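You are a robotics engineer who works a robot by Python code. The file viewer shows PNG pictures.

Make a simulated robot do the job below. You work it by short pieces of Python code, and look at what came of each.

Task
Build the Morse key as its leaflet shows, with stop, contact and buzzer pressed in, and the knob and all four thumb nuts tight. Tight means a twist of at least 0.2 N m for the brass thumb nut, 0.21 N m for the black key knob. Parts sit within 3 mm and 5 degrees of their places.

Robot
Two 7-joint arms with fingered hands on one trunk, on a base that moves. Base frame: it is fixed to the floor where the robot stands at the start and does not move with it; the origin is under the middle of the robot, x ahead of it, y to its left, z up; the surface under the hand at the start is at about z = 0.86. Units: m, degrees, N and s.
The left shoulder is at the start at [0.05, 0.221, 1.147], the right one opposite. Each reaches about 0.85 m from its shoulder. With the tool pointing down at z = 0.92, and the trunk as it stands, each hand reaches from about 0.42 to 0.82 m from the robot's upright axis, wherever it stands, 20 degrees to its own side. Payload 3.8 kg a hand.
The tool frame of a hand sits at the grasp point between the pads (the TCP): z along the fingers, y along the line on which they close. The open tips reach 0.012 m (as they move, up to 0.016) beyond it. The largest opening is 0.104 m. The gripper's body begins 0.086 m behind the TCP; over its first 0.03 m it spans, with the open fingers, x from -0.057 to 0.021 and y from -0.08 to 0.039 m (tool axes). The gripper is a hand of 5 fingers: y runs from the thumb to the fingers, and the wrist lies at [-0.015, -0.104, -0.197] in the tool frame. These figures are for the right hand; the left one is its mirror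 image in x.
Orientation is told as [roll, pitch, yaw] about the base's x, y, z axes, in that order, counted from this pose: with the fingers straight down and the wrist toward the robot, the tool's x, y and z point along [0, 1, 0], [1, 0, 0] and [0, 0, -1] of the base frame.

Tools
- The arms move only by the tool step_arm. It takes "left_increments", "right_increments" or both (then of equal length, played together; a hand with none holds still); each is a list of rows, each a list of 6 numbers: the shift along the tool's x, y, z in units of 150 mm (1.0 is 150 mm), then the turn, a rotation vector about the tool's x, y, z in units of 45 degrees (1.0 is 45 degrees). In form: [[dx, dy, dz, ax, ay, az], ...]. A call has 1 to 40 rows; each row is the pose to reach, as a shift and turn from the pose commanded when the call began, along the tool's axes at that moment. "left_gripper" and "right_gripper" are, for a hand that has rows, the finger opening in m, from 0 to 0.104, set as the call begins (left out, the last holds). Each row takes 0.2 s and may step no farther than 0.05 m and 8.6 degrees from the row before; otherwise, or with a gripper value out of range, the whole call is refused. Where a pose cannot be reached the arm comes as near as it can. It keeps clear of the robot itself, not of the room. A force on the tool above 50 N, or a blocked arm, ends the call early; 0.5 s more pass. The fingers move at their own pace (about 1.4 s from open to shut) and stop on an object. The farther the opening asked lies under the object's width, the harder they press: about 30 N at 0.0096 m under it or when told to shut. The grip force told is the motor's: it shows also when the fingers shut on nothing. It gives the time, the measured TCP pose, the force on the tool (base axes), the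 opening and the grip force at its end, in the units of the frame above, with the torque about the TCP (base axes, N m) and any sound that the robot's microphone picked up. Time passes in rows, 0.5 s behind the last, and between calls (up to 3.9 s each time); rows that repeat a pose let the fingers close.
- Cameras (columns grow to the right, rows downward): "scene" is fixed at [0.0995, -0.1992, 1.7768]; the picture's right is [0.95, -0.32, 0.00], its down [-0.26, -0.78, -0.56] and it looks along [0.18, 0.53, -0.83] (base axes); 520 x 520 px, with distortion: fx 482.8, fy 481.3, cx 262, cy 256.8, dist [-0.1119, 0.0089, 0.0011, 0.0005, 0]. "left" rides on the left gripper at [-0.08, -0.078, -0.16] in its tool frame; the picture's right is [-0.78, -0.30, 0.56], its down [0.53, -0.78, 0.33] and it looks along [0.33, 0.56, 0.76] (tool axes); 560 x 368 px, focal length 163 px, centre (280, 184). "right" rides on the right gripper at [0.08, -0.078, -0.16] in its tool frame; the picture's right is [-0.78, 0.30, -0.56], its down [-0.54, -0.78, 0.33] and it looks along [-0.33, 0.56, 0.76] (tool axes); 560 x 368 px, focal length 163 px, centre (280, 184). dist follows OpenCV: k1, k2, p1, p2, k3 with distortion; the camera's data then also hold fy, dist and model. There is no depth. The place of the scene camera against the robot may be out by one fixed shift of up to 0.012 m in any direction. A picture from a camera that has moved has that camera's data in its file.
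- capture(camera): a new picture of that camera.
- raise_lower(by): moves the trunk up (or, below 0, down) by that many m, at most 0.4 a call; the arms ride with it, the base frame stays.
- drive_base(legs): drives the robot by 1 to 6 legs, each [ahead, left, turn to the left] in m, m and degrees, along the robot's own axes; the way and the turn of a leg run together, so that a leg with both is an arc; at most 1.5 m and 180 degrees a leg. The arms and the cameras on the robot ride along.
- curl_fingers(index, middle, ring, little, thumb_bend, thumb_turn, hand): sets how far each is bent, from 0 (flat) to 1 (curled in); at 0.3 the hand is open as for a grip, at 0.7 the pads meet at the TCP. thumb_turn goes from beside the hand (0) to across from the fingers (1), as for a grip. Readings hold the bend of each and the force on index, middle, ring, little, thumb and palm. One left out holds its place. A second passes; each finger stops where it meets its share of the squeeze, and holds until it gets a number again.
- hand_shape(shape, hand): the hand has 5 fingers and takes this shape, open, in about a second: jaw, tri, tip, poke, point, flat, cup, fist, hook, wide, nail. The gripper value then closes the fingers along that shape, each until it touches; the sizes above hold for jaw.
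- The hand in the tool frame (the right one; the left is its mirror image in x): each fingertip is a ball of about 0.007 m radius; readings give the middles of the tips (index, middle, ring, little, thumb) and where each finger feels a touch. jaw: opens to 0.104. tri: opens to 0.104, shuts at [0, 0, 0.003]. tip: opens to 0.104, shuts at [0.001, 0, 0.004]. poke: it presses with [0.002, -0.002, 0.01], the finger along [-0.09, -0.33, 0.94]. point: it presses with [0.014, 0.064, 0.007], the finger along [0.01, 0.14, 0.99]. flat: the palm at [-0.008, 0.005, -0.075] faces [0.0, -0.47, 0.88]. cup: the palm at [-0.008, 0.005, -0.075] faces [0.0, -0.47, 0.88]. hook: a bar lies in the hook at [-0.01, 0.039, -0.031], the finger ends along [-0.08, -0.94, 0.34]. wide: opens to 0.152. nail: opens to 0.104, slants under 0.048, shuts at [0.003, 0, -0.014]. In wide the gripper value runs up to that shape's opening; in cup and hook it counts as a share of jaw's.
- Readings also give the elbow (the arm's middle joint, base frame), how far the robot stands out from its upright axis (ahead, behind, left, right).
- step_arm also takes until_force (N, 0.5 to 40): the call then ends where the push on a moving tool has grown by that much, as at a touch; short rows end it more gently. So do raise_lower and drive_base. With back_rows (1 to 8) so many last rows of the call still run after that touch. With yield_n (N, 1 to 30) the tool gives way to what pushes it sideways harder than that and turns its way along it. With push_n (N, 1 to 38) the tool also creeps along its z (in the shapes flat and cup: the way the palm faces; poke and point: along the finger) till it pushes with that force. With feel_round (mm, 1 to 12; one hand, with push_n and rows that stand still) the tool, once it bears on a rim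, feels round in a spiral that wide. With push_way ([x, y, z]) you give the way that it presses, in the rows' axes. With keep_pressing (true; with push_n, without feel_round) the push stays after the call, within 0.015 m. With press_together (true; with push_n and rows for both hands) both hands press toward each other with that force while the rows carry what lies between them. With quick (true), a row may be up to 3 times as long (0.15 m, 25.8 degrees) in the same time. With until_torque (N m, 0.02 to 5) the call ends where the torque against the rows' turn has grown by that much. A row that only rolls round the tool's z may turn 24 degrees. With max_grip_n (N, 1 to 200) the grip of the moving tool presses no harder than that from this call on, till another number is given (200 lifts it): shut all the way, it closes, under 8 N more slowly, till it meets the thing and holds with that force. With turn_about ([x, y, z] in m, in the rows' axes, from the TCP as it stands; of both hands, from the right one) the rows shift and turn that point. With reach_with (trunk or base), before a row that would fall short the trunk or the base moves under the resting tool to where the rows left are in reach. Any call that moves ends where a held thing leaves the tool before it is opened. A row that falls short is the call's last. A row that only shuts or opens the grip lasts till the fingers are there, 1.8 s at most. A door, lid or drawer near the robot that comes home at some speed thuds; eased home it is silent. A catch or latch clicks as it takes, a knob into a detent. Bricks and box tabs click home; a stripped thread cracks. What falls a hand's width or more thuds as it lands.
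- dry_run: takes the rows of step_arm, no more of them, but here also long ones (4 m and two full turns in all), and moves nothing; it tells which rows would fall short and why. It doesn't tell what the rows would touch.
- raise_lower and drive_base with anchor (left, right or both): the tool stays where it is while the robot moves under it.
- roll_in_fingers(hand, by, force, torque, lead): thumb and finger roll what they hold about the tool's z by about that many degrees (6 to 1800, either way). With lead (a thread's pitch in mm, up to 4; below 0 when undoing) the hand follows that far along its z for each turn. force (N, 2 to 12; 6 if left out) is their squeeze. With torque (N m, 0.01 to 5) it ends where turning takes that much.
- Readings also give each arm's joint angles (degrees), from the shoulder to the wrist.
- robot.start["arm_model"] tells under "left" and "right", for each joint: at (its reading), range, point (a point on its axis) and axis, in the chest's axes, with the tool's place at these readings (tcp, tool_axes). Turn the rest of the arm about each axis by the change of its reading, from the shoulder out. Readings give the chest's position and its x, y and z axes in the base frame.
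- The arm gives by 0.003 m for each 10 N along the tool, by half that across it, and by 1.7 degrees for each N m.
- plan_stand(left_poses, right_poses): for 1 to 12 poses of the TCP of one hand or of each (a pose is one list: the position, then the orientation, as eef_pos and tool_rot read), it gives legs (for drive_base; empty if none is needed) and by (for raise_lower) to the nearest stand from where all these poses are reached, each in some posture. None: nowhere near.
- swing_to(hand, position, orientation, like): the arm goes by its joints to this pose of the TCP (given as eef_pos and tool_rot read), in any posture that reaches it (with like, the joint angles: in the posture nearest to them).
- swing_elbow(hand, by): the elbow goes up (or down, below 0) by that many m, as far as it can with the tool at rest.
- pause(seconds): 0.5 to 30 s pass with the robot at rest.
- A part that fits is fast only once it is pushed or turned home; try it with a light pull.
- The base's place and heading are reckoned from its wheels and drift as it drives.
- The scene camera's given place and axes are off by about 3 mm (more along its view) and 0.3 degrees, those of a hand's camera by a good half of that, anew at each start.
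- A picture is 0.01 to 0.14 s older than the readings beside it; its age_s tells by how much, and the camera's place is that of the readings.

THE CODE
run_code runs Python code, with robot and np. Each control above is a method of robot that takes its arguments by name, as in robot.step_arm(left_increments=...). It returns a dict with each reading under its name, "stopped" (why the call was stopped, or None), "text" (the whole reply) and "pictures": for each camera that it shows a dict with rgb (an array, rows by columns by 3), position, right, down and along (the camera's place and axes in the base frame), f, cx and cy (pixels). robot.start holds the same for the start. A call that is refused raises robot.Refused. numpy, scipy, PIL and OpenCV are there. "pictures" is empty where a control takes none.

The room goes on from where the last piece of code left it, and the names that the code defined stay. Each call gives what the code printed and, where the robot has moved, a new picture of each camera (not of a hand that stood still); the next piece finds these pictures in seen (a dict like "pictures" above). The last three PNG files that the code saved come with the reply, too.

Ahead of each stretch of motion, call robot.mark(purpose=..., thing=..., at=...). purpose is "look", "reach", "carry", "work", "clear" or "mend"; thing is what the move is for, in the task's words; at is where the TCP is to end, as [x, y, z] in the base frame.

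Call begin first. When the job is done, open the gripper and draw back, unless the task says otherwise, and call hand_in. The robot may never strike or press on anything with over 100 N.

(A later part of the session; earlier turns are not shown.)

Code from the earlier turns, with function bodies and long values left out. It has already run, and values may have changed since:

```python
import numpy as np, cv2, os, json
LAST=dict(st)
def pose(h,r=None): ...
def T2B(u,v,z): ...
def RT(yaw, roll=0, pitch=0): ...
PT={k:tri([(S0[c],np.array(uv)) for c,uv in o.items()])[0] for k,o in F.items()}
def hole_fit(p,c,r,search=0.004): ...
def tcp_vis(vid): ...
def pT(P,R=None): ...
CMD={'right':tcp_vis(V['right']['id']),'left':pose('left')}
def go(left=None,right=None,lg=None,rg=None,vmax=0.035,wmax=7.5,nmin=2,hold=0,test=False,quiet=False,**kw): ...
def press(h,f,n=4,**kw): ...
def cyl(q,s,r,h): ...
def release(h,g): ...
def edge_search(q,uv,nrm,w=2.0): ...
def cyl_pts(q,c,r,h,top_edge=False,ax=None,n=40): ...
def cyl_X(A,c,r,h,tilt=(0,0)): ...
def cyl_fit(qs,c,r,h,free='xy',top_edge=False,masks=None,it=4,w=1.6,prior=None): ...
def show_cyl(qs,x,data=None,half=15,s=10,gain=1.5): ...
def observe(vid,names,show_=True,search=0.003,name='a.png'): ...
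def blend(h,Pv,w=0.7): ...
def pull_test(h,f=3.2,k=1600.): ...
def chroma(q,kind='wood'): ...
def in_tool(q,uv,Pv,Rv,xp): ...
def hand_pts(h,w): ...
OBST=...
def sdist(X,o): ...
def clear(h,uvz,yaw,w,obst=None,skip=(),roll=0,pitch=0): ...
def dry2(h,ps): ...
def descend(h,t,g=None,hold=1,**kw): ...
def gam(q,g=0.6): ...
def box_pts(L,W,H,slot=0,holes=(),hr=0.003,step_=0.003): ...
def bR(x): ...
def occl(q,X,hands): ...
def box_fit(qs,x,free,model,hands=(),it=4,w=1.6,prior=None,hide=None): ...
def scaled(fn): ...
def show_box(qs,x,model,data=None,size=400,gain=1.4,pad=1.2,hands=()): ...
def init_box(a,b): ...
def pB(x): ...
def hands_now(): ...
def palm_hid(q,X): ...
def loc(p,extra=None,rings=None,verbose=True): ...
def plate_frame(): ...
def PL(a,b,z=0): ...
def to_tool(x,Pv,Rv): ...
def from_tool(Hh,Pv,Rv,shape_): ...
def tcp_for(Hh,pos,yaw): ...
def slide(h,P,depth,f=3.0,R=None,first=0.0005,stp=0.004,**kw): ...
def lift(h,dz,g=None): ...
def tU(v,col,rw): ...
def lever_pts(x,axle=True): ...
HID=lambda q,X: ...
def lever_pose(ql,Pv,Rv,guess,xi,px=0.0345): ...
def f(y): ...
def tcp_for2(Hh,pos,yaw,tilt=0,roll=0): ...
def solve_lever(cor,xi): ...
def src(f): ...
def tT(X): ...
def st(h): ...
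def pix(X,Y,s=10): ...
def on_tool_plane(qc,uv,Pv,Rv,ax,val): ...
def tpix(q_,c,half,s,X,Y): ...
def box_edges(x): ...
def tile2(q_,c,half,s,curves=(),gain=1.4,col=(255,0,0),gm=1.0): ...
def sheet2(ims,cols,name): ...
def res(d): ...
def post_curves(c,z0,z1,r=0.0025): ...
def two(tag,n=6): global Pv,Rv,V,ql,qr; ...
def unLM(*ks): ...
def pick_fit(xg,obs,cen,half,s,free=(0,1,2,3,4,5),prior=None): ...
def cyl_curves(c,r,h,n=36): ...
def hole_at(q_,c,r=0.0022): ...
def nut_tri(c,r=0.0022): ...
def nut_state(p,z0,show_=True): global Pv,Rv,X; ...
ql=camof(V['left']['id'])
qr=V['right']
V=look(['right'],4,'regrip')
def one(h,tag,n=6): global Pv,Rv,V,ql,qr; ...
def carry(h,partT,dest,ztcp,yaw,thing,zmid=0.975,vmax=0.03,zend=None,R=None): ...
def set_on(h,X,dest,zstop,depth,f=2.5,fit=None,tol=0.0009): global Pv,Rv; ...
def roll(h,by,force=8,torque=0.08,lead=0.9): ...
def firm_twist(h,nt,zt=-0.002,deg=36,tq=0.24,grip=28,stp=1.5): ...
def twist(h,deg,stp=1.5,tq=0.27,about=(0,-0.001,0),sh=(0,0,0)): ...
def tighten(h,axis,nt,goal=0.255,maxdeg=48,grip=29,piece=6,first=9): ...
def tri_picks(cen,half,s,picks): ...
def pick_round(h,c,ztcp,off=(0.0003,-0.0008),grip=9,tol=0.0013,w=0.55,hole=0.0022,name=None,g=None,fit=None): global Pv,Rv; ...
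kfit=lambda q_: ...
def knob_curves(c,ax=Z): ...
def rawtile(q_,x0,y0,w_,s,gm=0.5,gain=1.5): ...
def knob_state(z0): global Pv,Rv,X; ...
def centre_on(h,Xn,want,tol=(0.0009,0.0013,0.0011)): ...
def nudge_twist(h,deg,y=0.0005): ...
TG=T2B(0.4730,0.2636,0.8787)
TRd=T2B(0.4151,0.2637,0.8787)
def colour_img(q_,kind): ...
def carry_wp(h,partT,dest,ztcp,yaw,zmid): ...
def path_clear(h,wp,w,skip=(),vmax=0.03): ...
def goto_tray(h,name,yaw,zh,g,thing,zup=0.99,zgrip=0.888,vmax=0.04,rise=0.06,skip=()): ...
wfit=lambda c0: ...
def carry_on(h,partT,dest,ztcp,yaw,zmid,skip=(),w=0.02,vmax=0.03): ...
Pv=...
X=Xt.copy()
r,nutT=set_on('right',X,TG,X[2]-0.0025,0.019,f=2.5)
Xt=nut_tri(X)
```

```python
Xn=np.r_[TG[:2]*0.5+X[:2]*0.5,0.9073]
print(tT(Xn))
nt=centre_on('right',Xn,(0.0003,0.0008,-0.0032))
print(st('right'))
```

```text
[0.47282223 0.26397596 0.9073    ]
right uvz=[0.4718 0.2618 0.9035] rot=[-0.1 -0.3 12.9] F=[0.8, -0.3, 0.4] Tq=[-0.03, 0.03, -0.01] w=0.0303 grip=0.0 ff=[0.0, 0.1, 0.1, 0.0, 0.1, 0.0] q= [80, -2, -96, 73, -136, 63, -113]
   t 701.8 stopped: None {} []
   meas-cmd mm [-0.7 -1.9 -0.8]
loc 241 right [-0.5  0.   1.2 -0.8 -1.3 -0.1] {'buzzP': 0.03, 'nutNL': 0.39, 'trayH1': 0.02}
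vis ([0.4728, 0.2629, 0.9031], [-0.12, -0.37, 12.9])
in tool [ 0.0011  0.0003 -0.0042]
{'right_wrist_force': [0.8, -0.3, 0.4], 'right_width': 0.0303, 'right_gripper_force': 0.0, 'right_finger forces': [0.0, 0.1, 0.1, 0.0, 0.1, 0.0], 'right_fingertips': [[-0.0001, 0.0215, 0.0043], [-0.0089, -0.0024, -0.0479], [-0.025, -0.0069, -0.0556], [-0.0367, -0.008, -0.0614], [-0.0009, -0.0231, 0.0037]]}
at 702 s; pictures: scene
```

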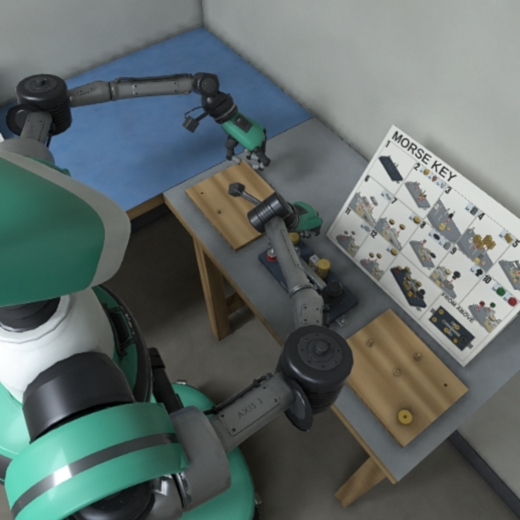

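```python
out=tighten('right',TG,nt,goal=0.265,maxdeg=30)
print(pT(*pose('right')), LAST['right_torque'])
```

```text
right uvz=[0.4716 0.262  0.9032] rot=[-0.1 -0.3 12.9] F=[-1.8, 0.1, 0.8] Tq=[-0.02, -0.01, 0.07] w=0.0184 grip=28.9 ff=[27.0, 0.0, 0.0, 0.0, 27.7, 0.1] q= [80, -2, -96, 73, -136, 63, -113]
   t 703.1 stopped: None {'left_mean force': [-0.12, 0.25, -0.05], 'right_mean force': [-0.15, 0.1, 0.11], 'right_touch': [[-0.0006, 0.0131, 0.0039], None, None, None, [0.0005, -0.0124, 0.0031]]} []
   meas-cmd mm [-0.9 -1.7 -1.1]
{'right_wrist_force': [-1.8, 0.1, 0.8], 'right_width': 0.0184, 'right_gripper_force': 28.9, 'right_finger forces': [27.0, 0.0, 0.0, 0.0, 27.7, 0.1], 'right_fingertips': [[0.0002, 0.0162, 0.004], [-0.0085, -0.0041, -0.053], [-0.0248, -0.0064, -0.0604], [-0.0361, -0.0081, -0.0661], [0.0006, -0.0165, 0.0038]], 'right_touch': [[-0.0006, 0.0131, 0.0039], None, None, None, [0.0005, -0.0124, 0.0031]]}
8.9 tq 0.178 rel [-0.5  0.9] F [2.  1.  1.2] ff 28.9 27.8 tips [ 0.2 16.2  4. ] [ -3.5 -17.5   2. ] touch [-0.0015, 0.013, 0.0041] [-0.0018, -0.0118, 0.0014] None None
14.9 tq 0.047 rel [2.1 0.3] F [-2.4 -1.9 -1. ] ff 24.6 27.1 tips [ 0.  16.2  3.7] [ -0.7 -16.1   2.3] touch [0.0018, 0.0129, 0.0024] [-0.0002, -0.0118, 0.0019] None None
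21.0 tq 0.132 rel [2.  0.2] F [-3.9  0.4 -0.7] ff 25.6 27.2 tips [-0.2 16.4  3.7] [ -2.8 -16.2   1.8] touch [0.0011, 0.0126, 0.0033] [-0.0011, -0.0112, 0.0022] None None
27.0 tq 0.132 rel [1.4 0.4] F [-5.7  0.1 -0.2] ff 26.1 29.1 tips [ 0.5 15.4  3.8] [ -2.8 -16.2   1.8] touch [0.0008, 0.0133, 0.0029] [-0.001, -0.0118, 0.0028] None None
33.1 tq 0.182 rel [1.8 0.2] F [-7.   0.   0.2] ff 26.0 29.7 tips [ 0.7 16.4  2.6] [ -1.3 -16.    2.2] touch [0.001, 0.0125, 0.0029] [-0.0009, -0.0113, 0.0019] None None
([0.471, 0.2612, 0.9037], [-0.1, -0.3, -20.2]) [0.01, -0.01, 0.18]
at 709 s; pictures: scene, right
```

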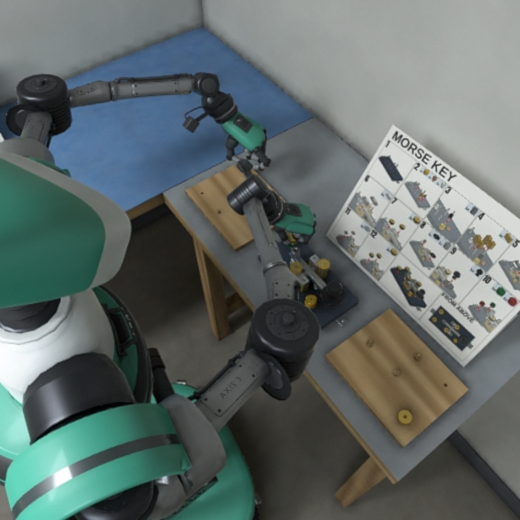

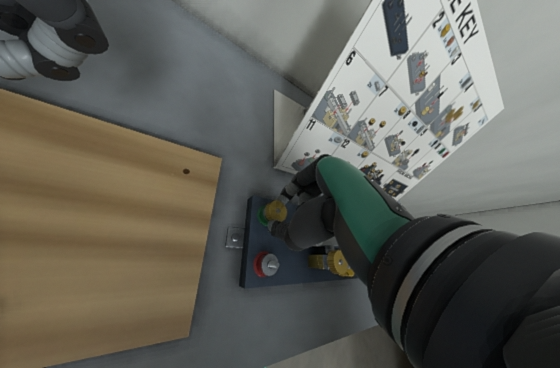

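```python
print(OBST)
print(st('right'))
nut_state(TG,0.9073)
```

```text
{'FL': ('c', 0.47000000000000003, 0.186, 0.0025, 0.8786, 0.9126000000000001), 'NR': ('c', 0.418, 0.15799999999999997, 0.0025, 0.8786, 0.9126000000000001), 'FR': ('c', 0.47000000000000003, 0.15799999999999997, 0.0027, 0.8786, 0.9286000000000001), 'NL': ('c', 0.418, 0.186, 0.0027, 0.8786, 0.9286000000000001), 'tG': ('c', 0.4732, 0.2638, 0.0027, 0.8786, 0.9076000000000001), 'tR': ('c', 0.4152, 0.2638, 0.0027, 0.8786, 0.9076000000000001), 'buzzer': ('c', 0.4088, 0.1198, 0.012, 0.8786, 0.8946000000000001), 'contact': ('c', 0.444, 0.1158, 0.008, 0.8786, 0.8911), 'stop': ('c', 0.444, 0.22, 0.008, 0.8786, 0.8946000000000001), 'spring': ('c', 0.4438, 0.1417, 0.006, 0.8786, 0.8946000000000001), 'blkF': ('b', 0.4698, 0.1717, 0.008, 0.022, 0.8786, 0.9056000000000001, 0), 'blkN': ('b', 0.4178, 0.1717, 0.008, 0.022, 0.8786, 0.9056000000000001, 0), 'capF': ('b', 0.4698, 0.1717, 0.008, 0.0222, 0.906, 0.914, 0), 'lever': ('b', 0.4438, 0.1577, 0.007, 0.0745, 0.896, 0.908, 0), 'capN': ('b', 0.4178, 0.1717, 0.008, 0.0222, 0.906, 0.914, 0), 'stud': ('c', 0.4439, 0.0951, 0.003, 0.9, 0.925), 'pin': ('c', 0.4435, 0.2215, 0.003, 0.9, 0.92), 'nutFR': ('c', 0.4698, 0.1577, 0.013, 0.914, 0.928), 'nutNL': ('c', 0.4178, 0.1857, 0.013, 0.914, 0.9282), 'disc': ('c', 0.4439, 0.0951, 0.0245, 0.908, 0.9125), 'weight': ('c', 0.4435, 0.2215, 0.01, 0.907, 0.927), 'knob': ('c', 0.4427, 0.096, 0.015, 0.912, 0.945), 'red': ('c', 0.4151, 0.2637, 0.011, 0.8787, 0.892), 'green': ('c', 0.473, 0.2636, 0.011, 0.8787, 0.892)}
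{'right_wrist_force': [-0.3, -7.0, -0.2], 'right_width': 0.0176, 'right_gripper_force': 28.7, 'right_finger forces': [26.0, 0.0, 0.0, 0.0, 29.7, 0.0], 'right_fingertips': [[0.0007, 0.0164, 0.0026], [-0.0081, -0.0035, -0.0584], [-0.0249, -0.0047, -0.0663], [-0.0364, -0.0057, -0.0697], [-0.0013, -0.016, 0.0022]], 'right_touch': [[0.001, 0.0125, 0.0029], None, None, None, [-0.0009, -0.0113, 0.0019]]}
loc 242 left [ 0.5 -0.2  0.4  0.6  0.6 -0.5] {'nutNL': 0.17, 'trayH1': 0.24, 'trayH2': 0.03}
loc 243 right [ 0.2 -0.4 -0.4  0.1 -1.2  0.5] {'trayH1': 0.07}
vis ([0.471, 0.2621, 0.9035], [-0.16, -0.33, -20.19])
nut top [0.4734 0.2628 0.9062] [-0.27101468 -0.78047873] in tool [ 0.0015  0.002  -0.0027]
at 709 s; pictures: a.png
```

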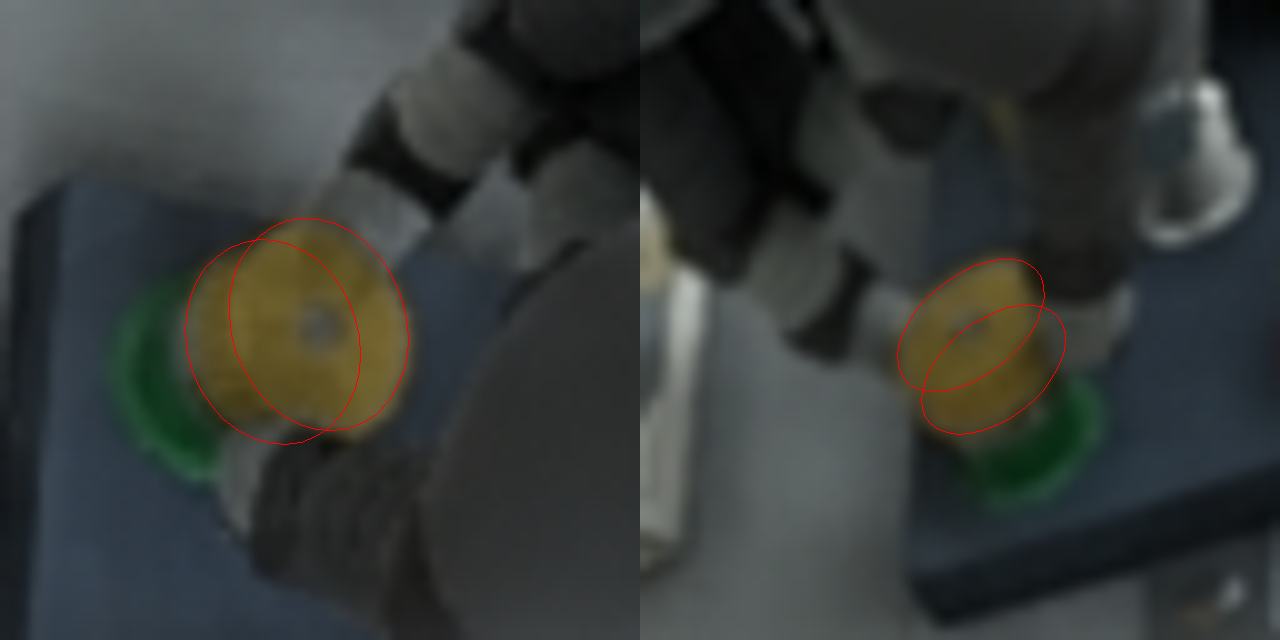

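```python
for y in (-20,-26,-32,-38,-45):
    print(y,clear('right',(0.472,0.263,0.9035),y,0.018,skip=('green','tG')))
print(LAST["right joints allow a turn about the tool's z of"], LAST['right_joint angles'])
print(robot.dry_run(right_increments=[[0,0,0,0,0,d/45] for d in (6,12,18)])['text'][:600])
```

```text
-20 [(13.4, 'weight', 'ring'), (23.2, 'red', 'thumb'), (23.3, 'pin', 'ring')]
-26 [(12.6, 'weight', 'ring'), (22.5, 'pin', 'ring'), (24.2, 'red', 'thumb')]
-32 [(12.2, 'weight', 'ring'), (22.1, 'pin', 'ring'), (25.4, 'red', 'thumb')]
-38 [(11.6, 'weight', 'ring'), (21.5, 'pin', 'ring'), (26.5, 'lever', 'ring')]
-45 [(10.3, 'weight', 'ring'), (20.2, 'pin', 'ring'), (25.8, 'lever', 'ring')]
[10.0, -70.0] [78.4, -14.5, -95.4, 59.8, -139.7, 82.3, -86.2]
every row is in reach
right fingertips at the last pose, as now bent (base frame): [[0.384, 0.39, 0.901], [0.363, 0.389, 0.962], [0.356, 0.374, 0.97], [0.351, 0.363, 0.975], [0.353, 0.4, 0.902]]
at 709 s; pictures: scene
```

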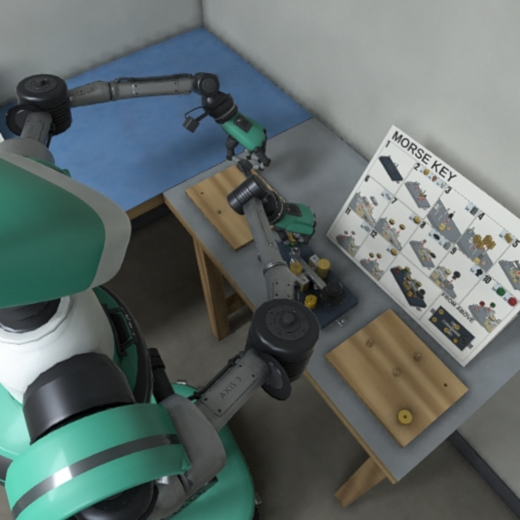

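```python
def twist(h,deg,shx=0.0,y=0.001,shz=0.0):
    n=max(2,int(round(deg/1.5))); s_=np.array([shx,0,shz])/0.15
    rows=[list(s_*min(1,(i+1)/2))+[0,0,deg*(i+1)/n/45] for i in range(n)]
    r=robot.step_arm(**{h+'_increments':rows},turn_about=[0,y,0]); LAST.clear(); LAST.update({k:v for k,v in r.items() if k!='pictures'}); CMD[h]=pose(h)
    Pm,Rm=pose(h); F=np.array(LAST[h+'_wrist_force']); ft=np.array(LAST[h+'_fingertips']); ff=LAST[h+'_finger forces']; tc=LAST.get(h+'_touch') or [None]*5
    print(pT(Pm,Rm),'tq',LAST[h+'_torque'],'F',np.round(Rm.T@F,1),'ff',ff,'tips',ft[0]*1000,ft[4]*1000,'touch',tc[0],tc[4],r['stopped'],r.get('sound'),LAST[h+'_joint angles'])
    return r
r=twist('right',6,shx=0.0008,y=0.001)
```

```text
([0.4706, 0.2612, 0.9039], [-0.1, -0.4, -26.2]) tq [-0.04, -0.03, 0.2] F [-8.6  1.1 -0.3] ff [25.5, 0.0, 0.1, 0.1, 29.0, 0.0] tips [ 0.8 15.9  4.2] [ -1.3 -16.    2.2] touch [0.0008, 0.0125, 0.0048] [-0.0007, -0.0118, 0.0027] None None [78.0, -17.3, -95.2, 56.0, -139.7, 85.3, -82.3]
at 710 s; pictures: scene, right
```

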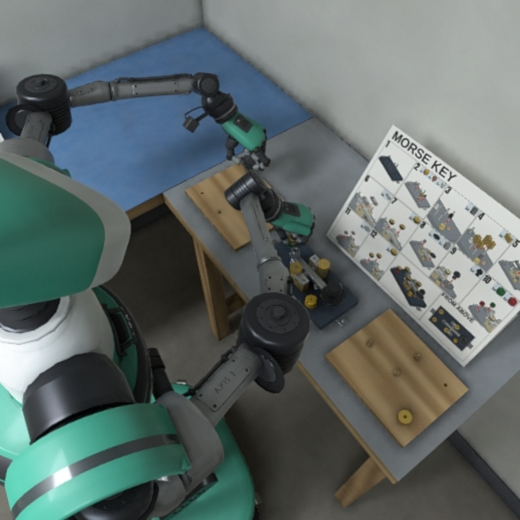

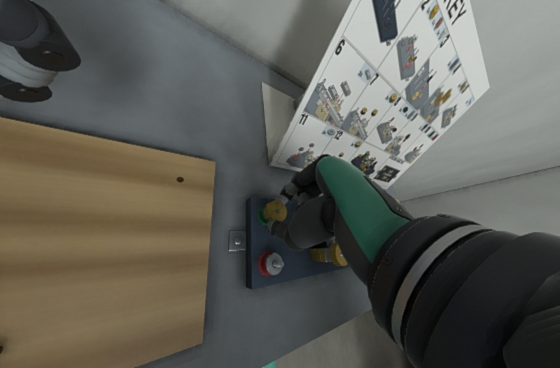

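```python
r=twist('right',6,shx=0.0,y=0.0)
print([j['range'] for j in robot.start['arm_model']['right']['joints']] if 'joints' in robot.start['arm_model']['right'] else robot.start['arm_model']['right'].keys())
```

```text
([0.4693, 0.2615, 0.9041], [0.2, -0.4, -31.9]) tq [-0.01, -0.05, 0.27] F [-8.6  0.1  0.6] ff [25.7, 0.1, 0.1, 0.1, 30.4, 0.0] tips [ 0.6 16.4  4.7] [ -1.3 -16.    2.2] touch [0.0014, 0.0133, 0.0035] [0.0001, -0.0125, 0.0021] None None [77.7, -19.9, -94.9, 51.9, -139.4, 87.6, -78.8]
dict_keys(['at', 'range', 'point', 'axis', 'slides', 'tcp', 'tool_axes'])
at 711 s; pictures: scene, right
```

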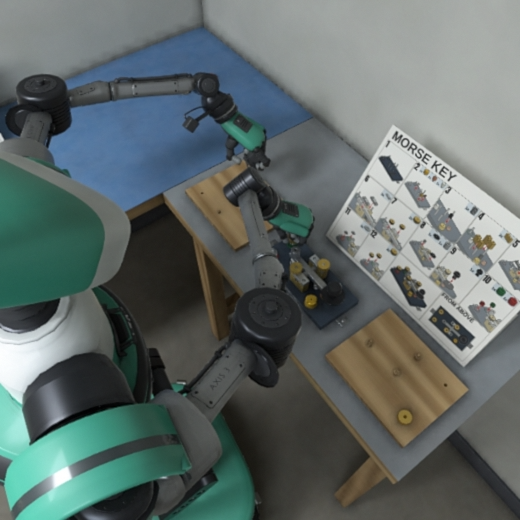

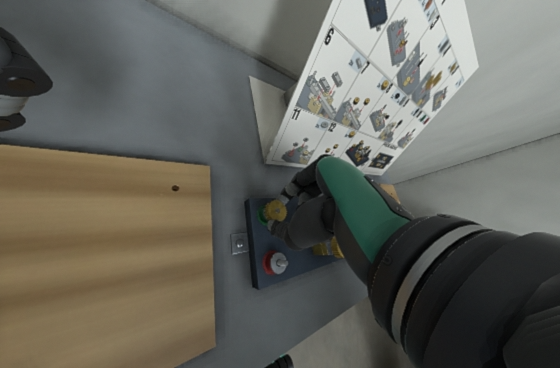

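```python
print(robot.start['arm_model']['right']['range'])
T=[];Fs=[]
for i in range(8):
    c=robot.capture(camera='right')
    if 'right_torque' in c: T.append(c['right_torque']); Fs.append(c['right_wrist_force'])
print(T,Fs)
if T: print(np.mean(T,0),np.mean(Fs,0))
```

```text
[[-66.0, 170.0], [-23.0, 147.0], [-147.0, 147.0], [2.0, 144.0], [-164.0, 164.0], [-115.0, 115.0], [-172.0, 172.0]]
[] []
at 711 s; pictures: none, as the robot has not moved
```

```python
r=twist('right',3,shx=0.0,y=0.0)
```

```text
([0.4692, 0.2614, 0.904], [0.1, -0.5, -34.7]) tq [-0.01, -0.04, 0.25] F [-10.3  -0.6  -0.2] ff [25.4, 0.0, 0.0, 0.0, 31.1, 0.0] tips [ 0.6 16.4  4.7] [ -0.4 -16.1   1.6] touch [0.0007, 0.0124, 0.0044] [0.001, -0.0124, 0.0013] None None [77.5, -21.7, -94.7, 49.0, -139.2, 88.6, -77.5]
at 712 s; pictures: scene
```

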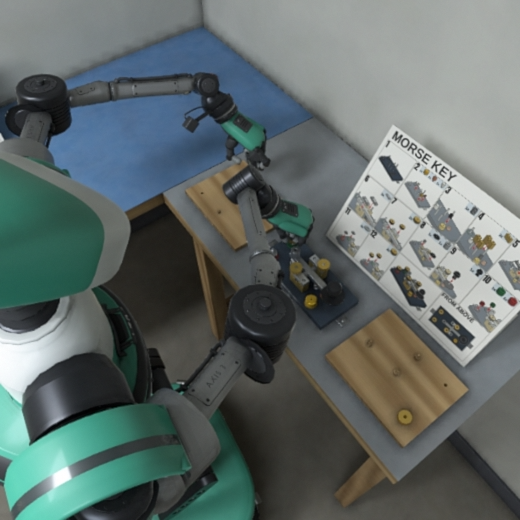

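```python
OBST['green']=('c',0.473,0.2636,0.013,0.8787,0.9076)
for y in (60,50,45,35,25,15,5,-5,-15):
    print(y,clear('right',(0.4151,0.2637,0.9035),y,0.018,skip=('red','tR')),clear('right',(0.4151,0.2637,0.9035),y,0.036,skip=('red','tR'))[0])
print(tT(PT['nutD']))
robot.mark(purpose='clear',thing='brass thumb nut on the green terminal',at=[float(TG[0]),float(TG[1]),0.97])
r=release('right',0.036); print(st('right'))
CMD['right']=pose('right')
r=goto_tray('right','nutD',20,0.911,None,'last brass thumb nut',skip=('green','tG'),rise=0.065)
print(st('right'))
q_=one('right','over nutD',6)
hf=hole_fit(qr,PT['nutD'],0.0022); print(np.round(tT(hf[1]),4),np.round(tT(PT['nutD']),4))
sheet2([tile2(qr,PT['nutD'],40,8,cyl_curves(hf[1],0.013,0.0105))],1,'a.png')
```

```text
60 [(16.5, 'weight', 'ring'), (24.2, 'green', 'ring'), (26.2, 'pin', 'ring')] (16.5, 'weight', 'ring')
50 [(14.1, 'weight', 'ring'), (23.4, 'green', 'ring'), (24.0, 'pin', 'ring')] (14.1, 'weight', 'ring')
45 [(13.3, 'weight', 'ring'), (23.2, 'green', 'middle'), (23.2, 'pin', 'ring')] (13.3, 'weight', 'ring')
35 [(12.5, 'weight', 'ring'), (19.1, 'green', 'index'), (22.4, 'pin', 'ring')] (12.5, 'weight', 'ring')
25 [(11.0, 'weight', 'ring'), (15.4, 'green', 'index'), (20.9, 'pin', 'ring')] (9.7, 'green', 'index')
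15 [(8.5, 'weight', 'ring'), (12.6, 'green', 'index'), (18.4, 'pin', 'ring')] (5.2, 'green', 'index')
5 [(5.4, 'weight', 'ring'), (11.1, 'green', 'index'), (15.1, 'pin', 'ring')] (2.6, 'green', 'index')
-5 [(3.7, 'weight', 'ring'), (11.1, 'green', 'index'), (12.7, 'pin', 'ring')] (2.6, 'green', 'index')
-15 [(3.6, 'weight', 'ring'), (12.4, 'pin', 'ring'), (12.6, 'green', 'index')] (3.6, 'weight', 'ring')
[ 0.3942153  -0.17523567  0.88843874]
right uvz=[0.47   0.263  0.9028] rot=[  0.1  -0.5 -34.7] F=[0.3, 0.2, -0.6] Tq=[0.0, -0.02, 0.03] w=0.0377 grip=0.0 ff=[0.1, 0.0, 0.1, 0.0, 0.0, 0.1] q= [78, -22, -95, 49, -139, 89, -77]
   t 713.9 stopped: None {'left_mean force': [0.01, 0.21, 0.21], 'right_mean force': [-0.98, -2.04, 0.33]} []
   meas-cmd mm [ 0.8  1.6 -1.2]
{'right_wrist_force': [0.3, 0.2, -0.6], 'right_width': 0.0377, 'right_gripper_force': 0.0, 'right_finger forces': [0.1, 0.0, 0.1, 0.0, 0.0, 0.1], 'right_fingertips': [[0.0004, 0.0265, 0.004], [-0.0099, -0.0042, -0.048], [-0.0246, -0.0076, -0.0555], [-0.0361, -0.0074, -0.0635], [-0.0005, -0.0259, 0.0037]]}
[((16.4, 'weight', 'ring'), [0.47, 0.263, 0.91]), ((33.6, 'tR', 'thumb'), [0.47, 0.263, 0.933]), ((38.5, 'knob', 'index'), [0.439, 0.086, 0.994])]
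right uvz=[ 0.3923 -0.1723  0.9096] rot=[ 0.5  0.  19.2] F=[-0.6, -0.9, 0.6] Tq=[0.0, -0.01, -0.02] w=0.0371 grip=0.1 ff=[0.0, 0.0, 0.0, 0.1, 0.0, 0.1] q= [81, 74, -97, 110, -110, 37, -164]
   t 717.7 stopped: None {} []
   meas-cmd mm [-1.9  2.9 -1.4]
{'right_wrist_force': [-0.6, -0.9, 0.6], 'right_width': 0.0371, 'right_gripper_force': 0.1, 'right_finger forces': [0.0, 0.0, 0.0, 0.1, 0.0, 0.1], 'right_fingertips': [[-0.0004, 0.024, 0.0036], [-0.009, -0.0038, -0.0468], [-0.0246, -0.0076, -0.0555], [-0.0364, -0.008, -0.0618], [-0.0005, -0.0259, 0.0037]]}
loc 244 right [ 0.2 -0.6  0.3 -0.9 -0.3 -0.1] {'buzzP': 0.03}
vis ([0.3918, -0.1726, 0.9092], [0.47, -0.05, 19.25])
[ 0.3943 -0.175   0.8884] [ 0.3942 -0.1752  0.8884]
at 718 s; pictures: scene, right, a.png
```

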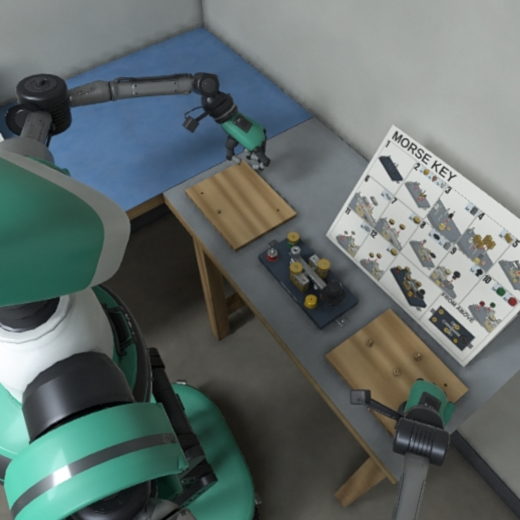

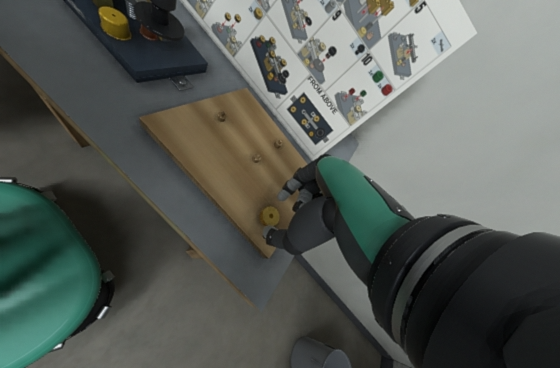

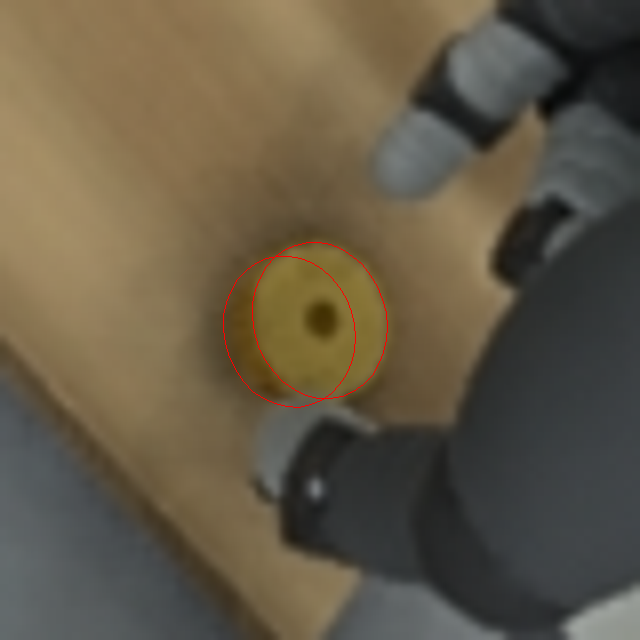

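```python
c=hf[1].copy()
nutT,cc=pick_round('right',c,0.8872,off=(0.0003,-0.0003),name='nutD')
sheet2([tile2(qr,cc,32,10,cyl_curves(cc,0.013,0.0105))],1,'a.png')
```

```text
right uvz=[ 0.3922 -0.173   0.8878] rot=[ 0.4  0.1 19.2] F=[0.3, -0.2, 0.1] Tq=[0.0, 0.01, 0.03] w=0.0371 grip=0.1 ff=[0.0, 0.1, 0.0, 0.1, 0.1, 0.1] q= [79, 72, -98, 108, -112, 35, -163]
   t 718.8 stopped: None {} []
   meas-cmd mm [-2.6  2.1  0.6]
loc 245 right [0. 0. 0. 0. 0. 0.] {}
vis ([0.394, -0.1724, 0.8872], [0.47, -0.16, 19.3])
in tool [-0.0023  0.0005 -0.0013]
right uvz=[ 0.3939 -0.1745  0.8871] rot=[ 0.4  0.  19.2] F=[-0.1, 0.1, 0.0] Tq=[0.03, 0.03, 0.0] w=0.0371 grip=0.1 ff=[0.0, 0.0, 0.0, 0.0, 0.1, 0.0] q= [79, 72, -98, 107, -111, 35, -163]
   t 719.3 stopped: None {} []
   meas-cmd mm [-1.2 -0.5 -0.1]
right uvz=[ 0.3937 -0.1747  0.8869] rot=[ 0.4  0.  19.2] F=[-0.9, 0.2, 0.4] Tq=[0.03, -0.01, 0.0] w=0.0222 grip=9.6 ff=[7.2, 0.0, 0.1, 0.0, 7.3, 0.1] q= [79, 72, -98, 107, -111, 35, -163]
   t 720.8 stopped: None {'left_mean force': [0.09, -0.03, 0.1], 'right_mean force': [0.05, 0.3, 0.02], 'right_touch': [[-0.0006, 0.0118, 0.004], None, None, None, [0.0011, -0.0133, 0.004]]} []
   meas-cmd mm [-1.3 -0.7 -0.3]
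{'right_wrist_force': [-0.9, 0.2, 0.4], 'right_width': 0.0222, 'right_gripper_force': 9.6, 'right_finger forces': [7.2, 0.0, 0.1, 0.0, 7.3, 0.1], 'right_fingertips': [[0.0012, 0.0158, 0.004], [-0.0091, -0.0035, -0.0523], [-0.0246, -0.0072, -0.0603], [-0.0366, -0.0085, -0.066], [-0.0002, -0.0186, 0.0025]], 'right_touch': [[-0.0006, 0.0118, 0.004], None, None, None, [0.0011, -0.0133, 0.004]]}
loc 246 right [0. 0. 0. 0. 0. 0.] {}
vis ([0.3946, -0.1748, 0.8884], [0.55, -0.15, 19.34])
in tool [-0.0016  0.0007 -0.    ]
at 721 s; pictures: scene, right, a.png
```

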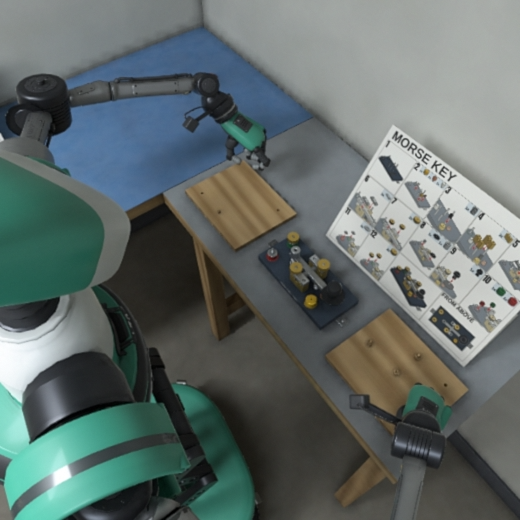

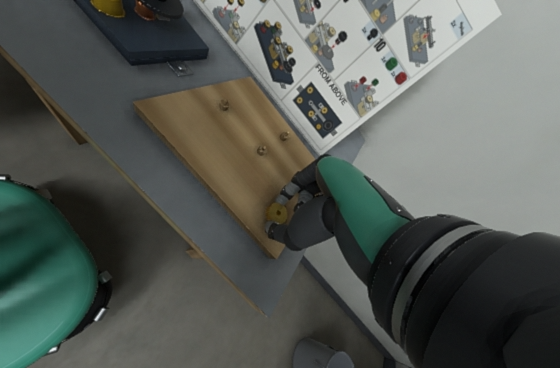

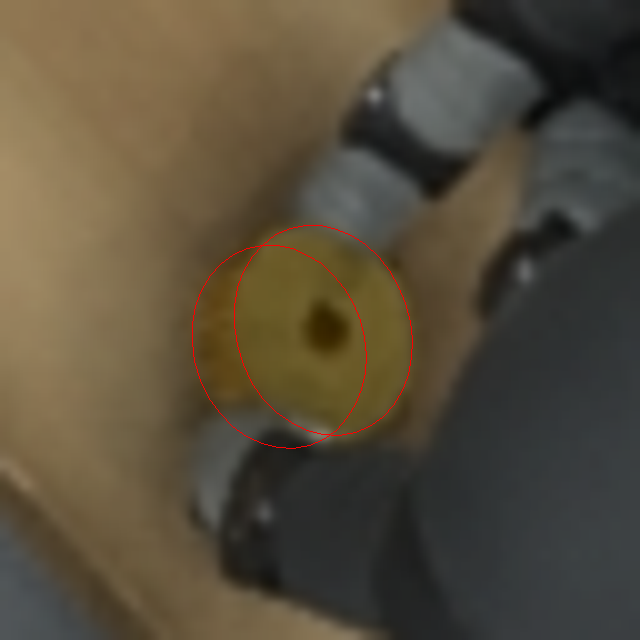

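```python
for y in (58,52,45):
    c0=tT(Pv)
    wp=[(T2B(c0[0],c0[1],0.98),CMD['right'][1]),(T2B(0.415,0.26,0.998),RT(y)),(T2B(0.415,0.2637,0.93),RT(y)),(T2B(0.415,0.2637,0.903),RT(y)),(T2B(0.415,0.2637,0.903),RT(y-45))]
    print(y); go(right=wp,test=True,vmax=0.04)
```

```text
58
22 rows: ['every row is in reach']
52
22 rows: ['every row is in reach']
45
22 rows: ['every row is in reach']
at 721 s; pictures: scene
```

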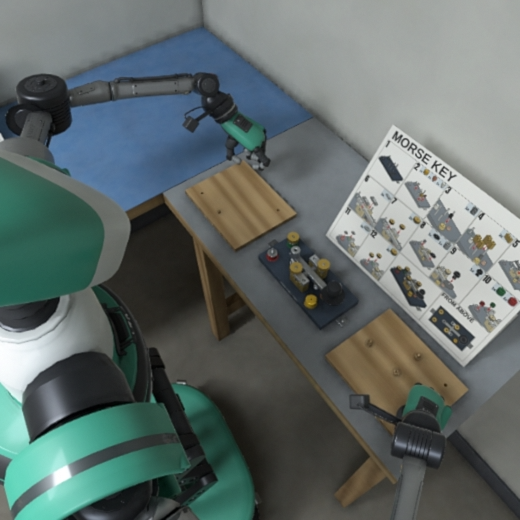

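```python
robot.mark(purpose='carry',thing='brass thumb nut for the red terminal',at=[float(TRd[0]),float(TRd[1]),0.910])
nutT=np.array([-0.0008,0.0002,-0.001])
r=carry_on('right',nutT,TRd,0.9275,55,0.995,skip=('tR',),vmax=0.035)
two('hover',8); Pv,Rv=tcp_vis(V['right']['id']); print('vis',pT(Pv,Rv))
c=Pv+Rv@nutT
X=nut_tri(c); print('in tool',np.round(Rv.T@(X-Pv),4), 'to go',np.round(tT(TRd)-tT(X),4))
sheet2([tile2(qr,X,32,10,cyl_curves(X,0.013,0.0105)),tile2(ql,X,32,10,cyl_curves(X,0.013,0.0105))],2,'a.png')
```

```text
[((24.5, 'red', 'index'), [0.414, 0.264, 0.928]), ((30.4, 'weight', 'thumb'), [0.414, 0.264, 0.934]), ((36.7, 'weight', 'thumb'), [0.414, 0.264, 0.954])]
right uvz=[0.4132 0.2633 0.9276] rot=[ 0.1  0.  55.2] F=[0.4, 0.4, -0.3] Tq=[-0.01, 0.02, -0.03] w=0.0220 grip=9.0 ff=[7.1, 0.0, 0.1, 0.0, 7.1, 0.0] q= [84, 9, -96, 86, -111, 46, -160]
   t 725.3 stopped: None {'right_touch': [[-0.0001, 0.0117, 0.0039], None, None, None, [0.0021, -0.0129, 0.0027]]} []
   meas-cmd mm [-1.1 -0.7  0.1]
{'right_wrist_force': [0.4, 0.4, -0.3], 'right_width': 0.022, 'right_gripper_force': 9.0, 'right_finger forces': [7.1, 0.0, 0.1, 0.0, 7.1, 0.0], 'right_fingertips': [[0.0012, 0.0158, 0.004], [-0.0091, -0.0018, -0.0597], [-0.0256, -0.0037, -0.0654], [-0.0374, -0.0063, -0.0702], [0.0021, -0.0188, 0.0029]], 'right_touch': [[-0.0001, 0.0117, 0.0039], None, None, None, [0.0021, -0.0129, 0.0027]]}
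loc 247 left [1.4 0.2 0.2 0.8 1.7 0.2] {'trayH1': 0.14, 'trayH2': 0.04}
loc 248 right [ 1.   1.   1.1 -1.   1.6  1.4] {'buzzP': 0.02, 'nutFR': 0.14, 'nutNL': 0.15, 'trayH1': 0.33, 'trayH2': 0.14}
vis ([0.4128, 0.2631, 0.9264], [0.07, 0.08, 55.2])
tri [0.4129 0.2629 0.9284] res [-0.11 -0.01] [-0.19 -0.05]
in tool [-0.0001 -0.0001 -0.0019] to go [ 0.0022  0.0008 -0.0497]
at 725 s; pictures: scene, right, a.png
```

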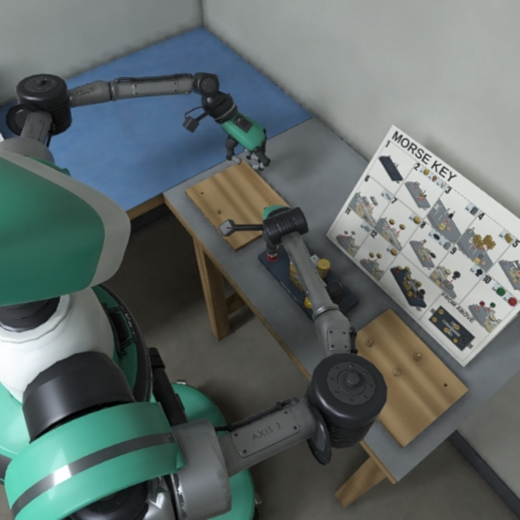

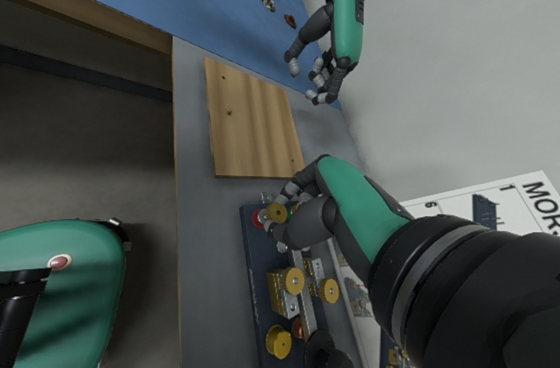

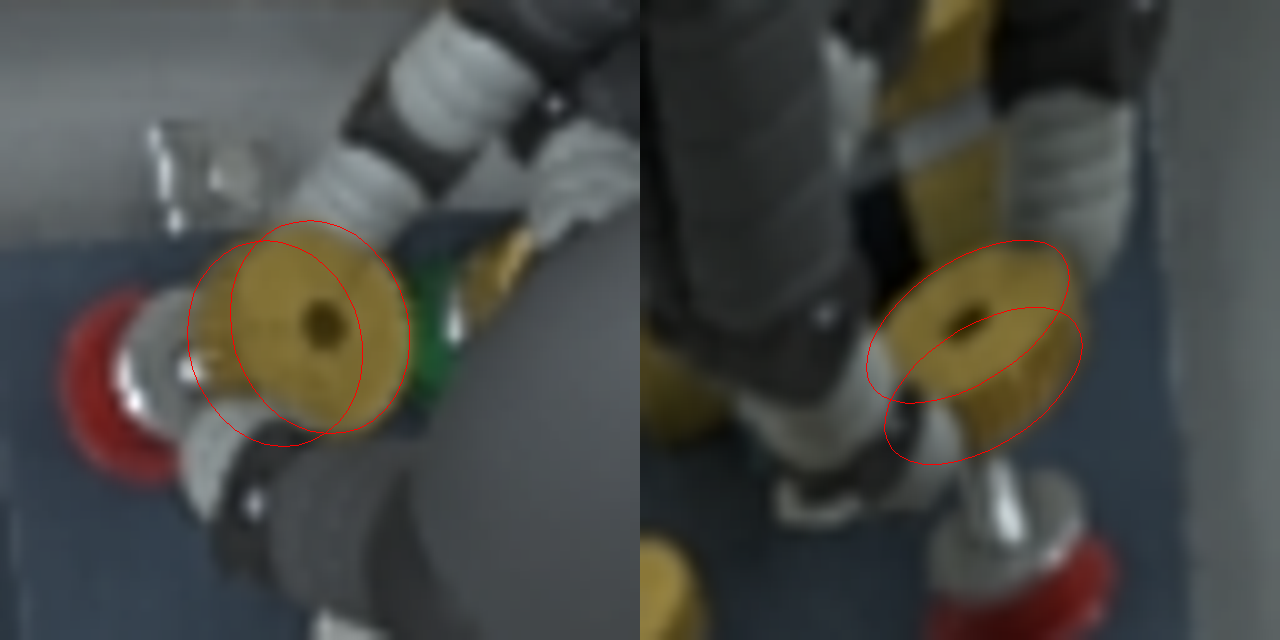

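```python
o=cyl_fit([qr,ql],X,0.013,0.0100,free='xyzab',top_edge=True,w=1.4); print(np.round(tT(o[0][:3]),4),np.degrees(o[0][5:7]))
o2=cyl_fit([qr,ql],X,0.013,0.0100,free='ab',top_edge=True,w=1.4); print(np.round(tT(o2[0][:3]),4),np.degrees(o2[0][5:7]))
sheet2([tile2(qr,X,20,16,[],1.3),tile2(ql,X,20,16,[],1.3)],2,'a.png')
```

```text
[0.4133 0.2631 0.9281] [-0.14103138  0.43559815]
[0.4129 0.2629 0.9284] [ 0.34129415 -0.32549102]
at 725 s; pictures: a.png
```

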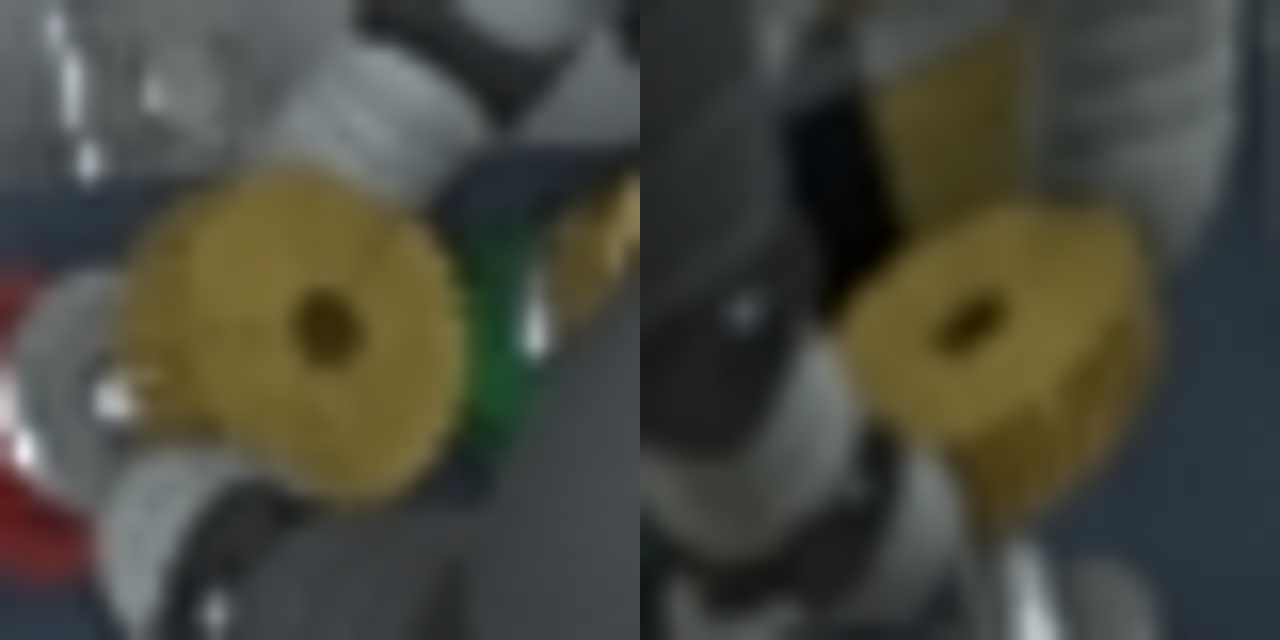

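```python
X=0.5*(X+o[0][:3])
r,nutT=set_on('right',X,TRd,X[2]-0.0025,0.019,f=2.5)
print(nutT)
nut_state(TRd,0.911)
Xt=nut_tri(X)
```

```text
right uvz=[0.4146 0.2638 0.9264] rot=[ 0.1  0.  55.2] F=[0.6, -0.8, -0.3] Tq=[-0.02, -0.02, -0.03] w=0.0220 grip=9.1 ff=[7.3, 0.0, 0.0, 0.0, 7.2, 0.0] q= [84, 9, -96, 85, -111, 46, -160]
   t 725.8 stopped: None {'right_touch': [[-0.0001, 0.0118, 0.0048], None, None, None, [0.0012, -0.0126, 0.0024]]} []
   meas-cmd mm [-0.2  0.   2.5]
loc 249 right [ 0.   0.7  1.4 -0.   0.5  0.7] {'buzzP': 0.09, 'nutFR': 0.13, 'nutNL': 0.05, 'trayH1': 0.34, 'trayH2': 0.4}
vis ([0.4156, 0.264, 0.925], [0.06, 0.05, 55.16])
left to go [-0.0007 -0.0002 -0.0481]
right uvz=[0.4141 0.2635 0.9093] rot=[ 0.1  0.  55.2] F=[-0.5, 0.2, -0.4] Tq=[0.03, 0.01, 0.02] w=0.0212 grip=9.2 ff=[7.6, 0.1, 0.1, 0.0, 7.6, 0.0] q= [82, 8, -98, 84, -112, 44, -160]
   t 728.0 stopped: stopped in row 8 (right hand): the force on the tool changed by as much as was asked; the commanded pose now lies on the row's line, as far along as the tool got {'right_touch': [[0.0006, 0.012, 0.0034], None, None, None, [0.0012, -0.0134, 0.0029]]} []
   meas-cmd mm [-0.8 -0.4  0. ]
{'right_wrist_force': [-0.5, 0.2, -0.4], 'right_width': 0.0212, 'right_gripper_force': 9.2, 'right_finger forces': [7.6, 0.1, 0.1, 0.0, 7.6, 0.0], 'right_fingertips': [[0.0013, 0.0169, 0.004], [-0.0091, -0.0018, -0.0597], [-0.0256, -0.0037, -0.0654], [-0.0374, -0.0063, -0.0702], [0.0018, -0.0191, 0.0029]], 'right_touch': [[0.0006, 0.012, 0.0034], None, None, None, [0.0012, -0.0134, 0.0029]]}
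[-0.00028601  0.00008725 -0.00178997]
loc 250 left [1.3 0.1 0.5 0.9 1.6 0.1] {'trayH1': 0.08, 'trayH2': 0.05}
loc 251 right [-0.6  0.3  1.2 -0.8  0.9  0.2] {'buzzP': 0.03, 'nutFR': 0.1, 'nutNL': 0.18, 'trayH1': 0.27, 'trayH2': 0.12}
vis ([0.4145, 0.2642, 0.9091], [0.09, -0.0, 55.22])
nut top [0.4152 0.2641 0.9111] [-0.69484169 -0.60672374] in tool [-0.0006  0.0003 -0.0019]
tri [0.415  0.2639 0.9113] res [-0.1  -0.01] [-0.16 -0.05]
at 728 s; pictures: scene, right, a.png
```

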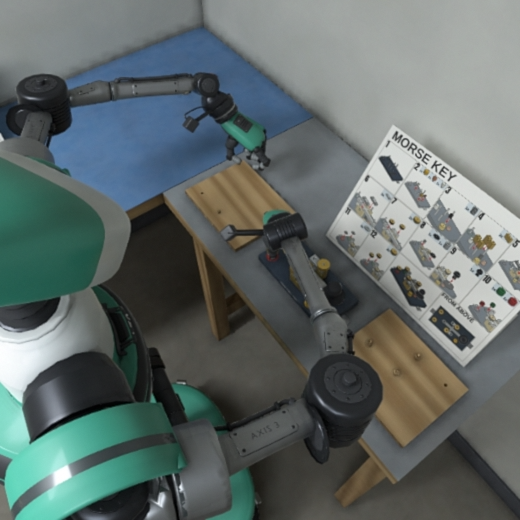

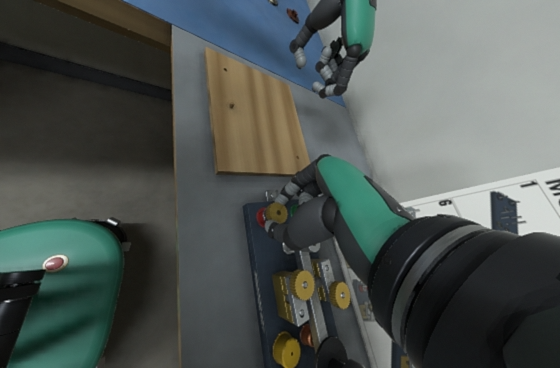

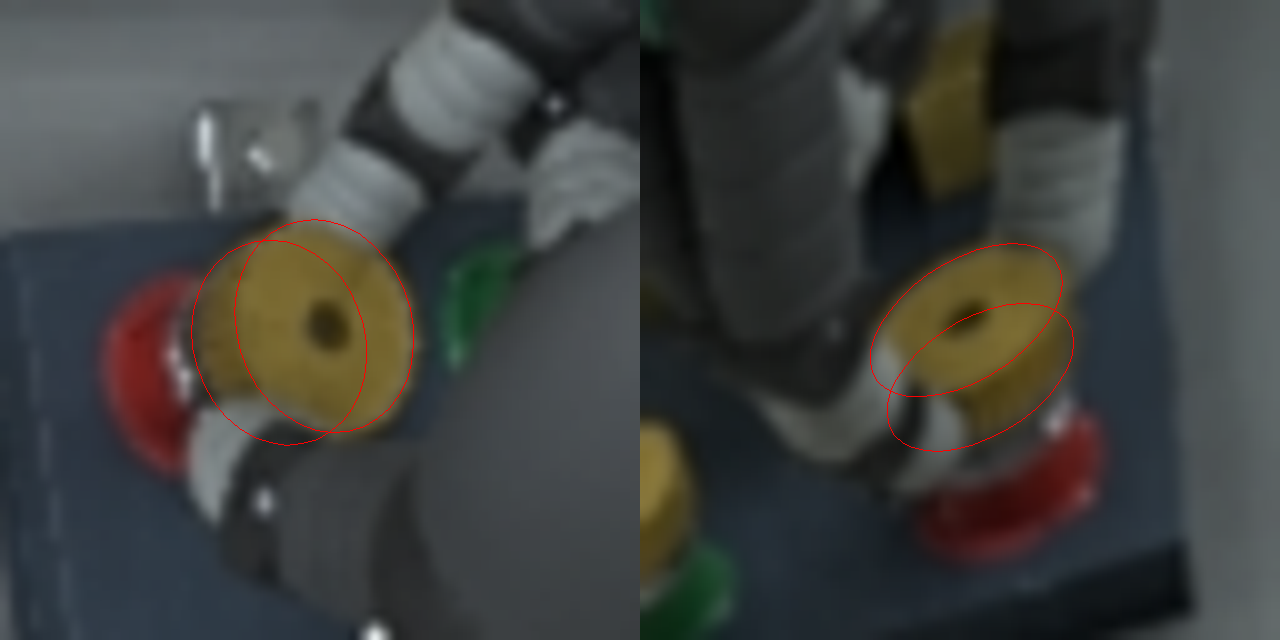

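```python
robot.mark(purpose='work',thing='brass thumb nut on the red terminal',at=[float(TRd[0]),float(TRd[1]),0.9035])
r=press('right',2.0,n=2); print(st('right'))
r=roll('right',1150,force=8,torque=0.07,lead=1.3); print(st('right'))
nut_state(TRd,0.9072)
```

```text
right uvz=[0.4138 0.2636 0.9096] rot=[ 0.1 -0.1 55.2] F=[-0.8, -0.7, 2.6] Tq=[0.03, -0.04, 0.02] w=0.0212 grip=9.1 ff=[7.4, 0.0, 0.0, 0.0, 8.2, 0.1] q= [82, 8, -98, 84, -112, 44, -160]
   t 728.8 stopped: None {'left_mean force': [-0.3, -0.2, 0.47], 'right_mean force': [0.39, -0.75, 0.89], 'right_touch': [[-0.0001, 0.0122, 0.0037], None, None, None, [0.0008, -0.0131, 0.0029]]} []
   meas-cmd mm [-1.1 -0.3  0.3]
{'right_wrist_force': [-0.8, -0.7, 2.6], 'right_width': 0.0212, 'right_gripper_force': 9.1, 'right_finger forces': [7.4, 0.0, 0.0, 0.0, 8.2, 0.1], 'right_fingertips': [[0.0013, 0.0169, 0.004], [-0.0091, -0.0018, -0.0597], [-0.0256, -0.0037, -0.0654], [-0.0374, -0.0063, -0.0702], [0.0018, -0.0191, 0.0029]], 'right_touch': [[-0.0001, 0.0122, 0.0037], None, None, None, [0.0008, -0.0131, 0.0029]]}
right uvz=[0.4144 0.264  0.9042] rot=[ 0.1  0.  55.2] F=[-0.8, 0.2, -0.1] Tq=[0.03, 0.0, 0.0] w=0.0301 grip=0.0 ff=[0.0, 0.0, 0.1, 0.1, 0.0, 0.0] q= [82, 8, -98, 84, -112, 44, -160]
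   t 778.4 stopped: the twist at the wrist rose to the torque asked for {'fingers rolled': 1106.0, 'strokes': 25} []
   elbow right [0.2267, -0.1191, 1.1724] meas-cmd [-0.5  0.2 -4.2]
{'stopped': 'the twist at the wrist rose to the torque asked for', 't': 778.4, 'fingers rolled': 1106.0, 'strokes': 25}
['fingers rolled: 1106.0', 'strokes: 25', 'stopped: the twist at the wrist rose to the torque asked for']
{'right_wrist_force': [-0.8, 0.2, -0.1], 'right_width': 0.0301, 'right_gripper_force': 0.0, 'right_finger forces': [0.0, 0.0, 0.1, 0.1, 0.0, 0.0], 'right_fingertips': [[0.0004, 0.0214, 0.0044], [-0.009, -0.0022, -0.0507], [-0.025, -0.0048, -0.059], [-0.0365, -0.0069, -0.0647], [0.0023, -0.0236, 0.0029]]}
loc 252 left [1.3 0.  0.6 0.9 1.6 0.1] {'trayH1': 0.09, 'trayH2': 0.06}
loc 253 right [ 0.2  0.3  1.5 -1.2  1.   1. ] {'buzzP': 0.05, 'nutFR': 0.05, 'nutNL': 0.11, 'trayH1': 0.24, 'trayH2': 0.09}
vis ([0.4145, 0.2641, 0.9044], [0.06, 0.0, 55.21])
nut top [0.415  0.2642 0.9073] [ 0.4326273  -0.88170478] in tool [-0.0004  0.0004 -0.0029]
at 778 s; pictures: scene, right, a.png
```

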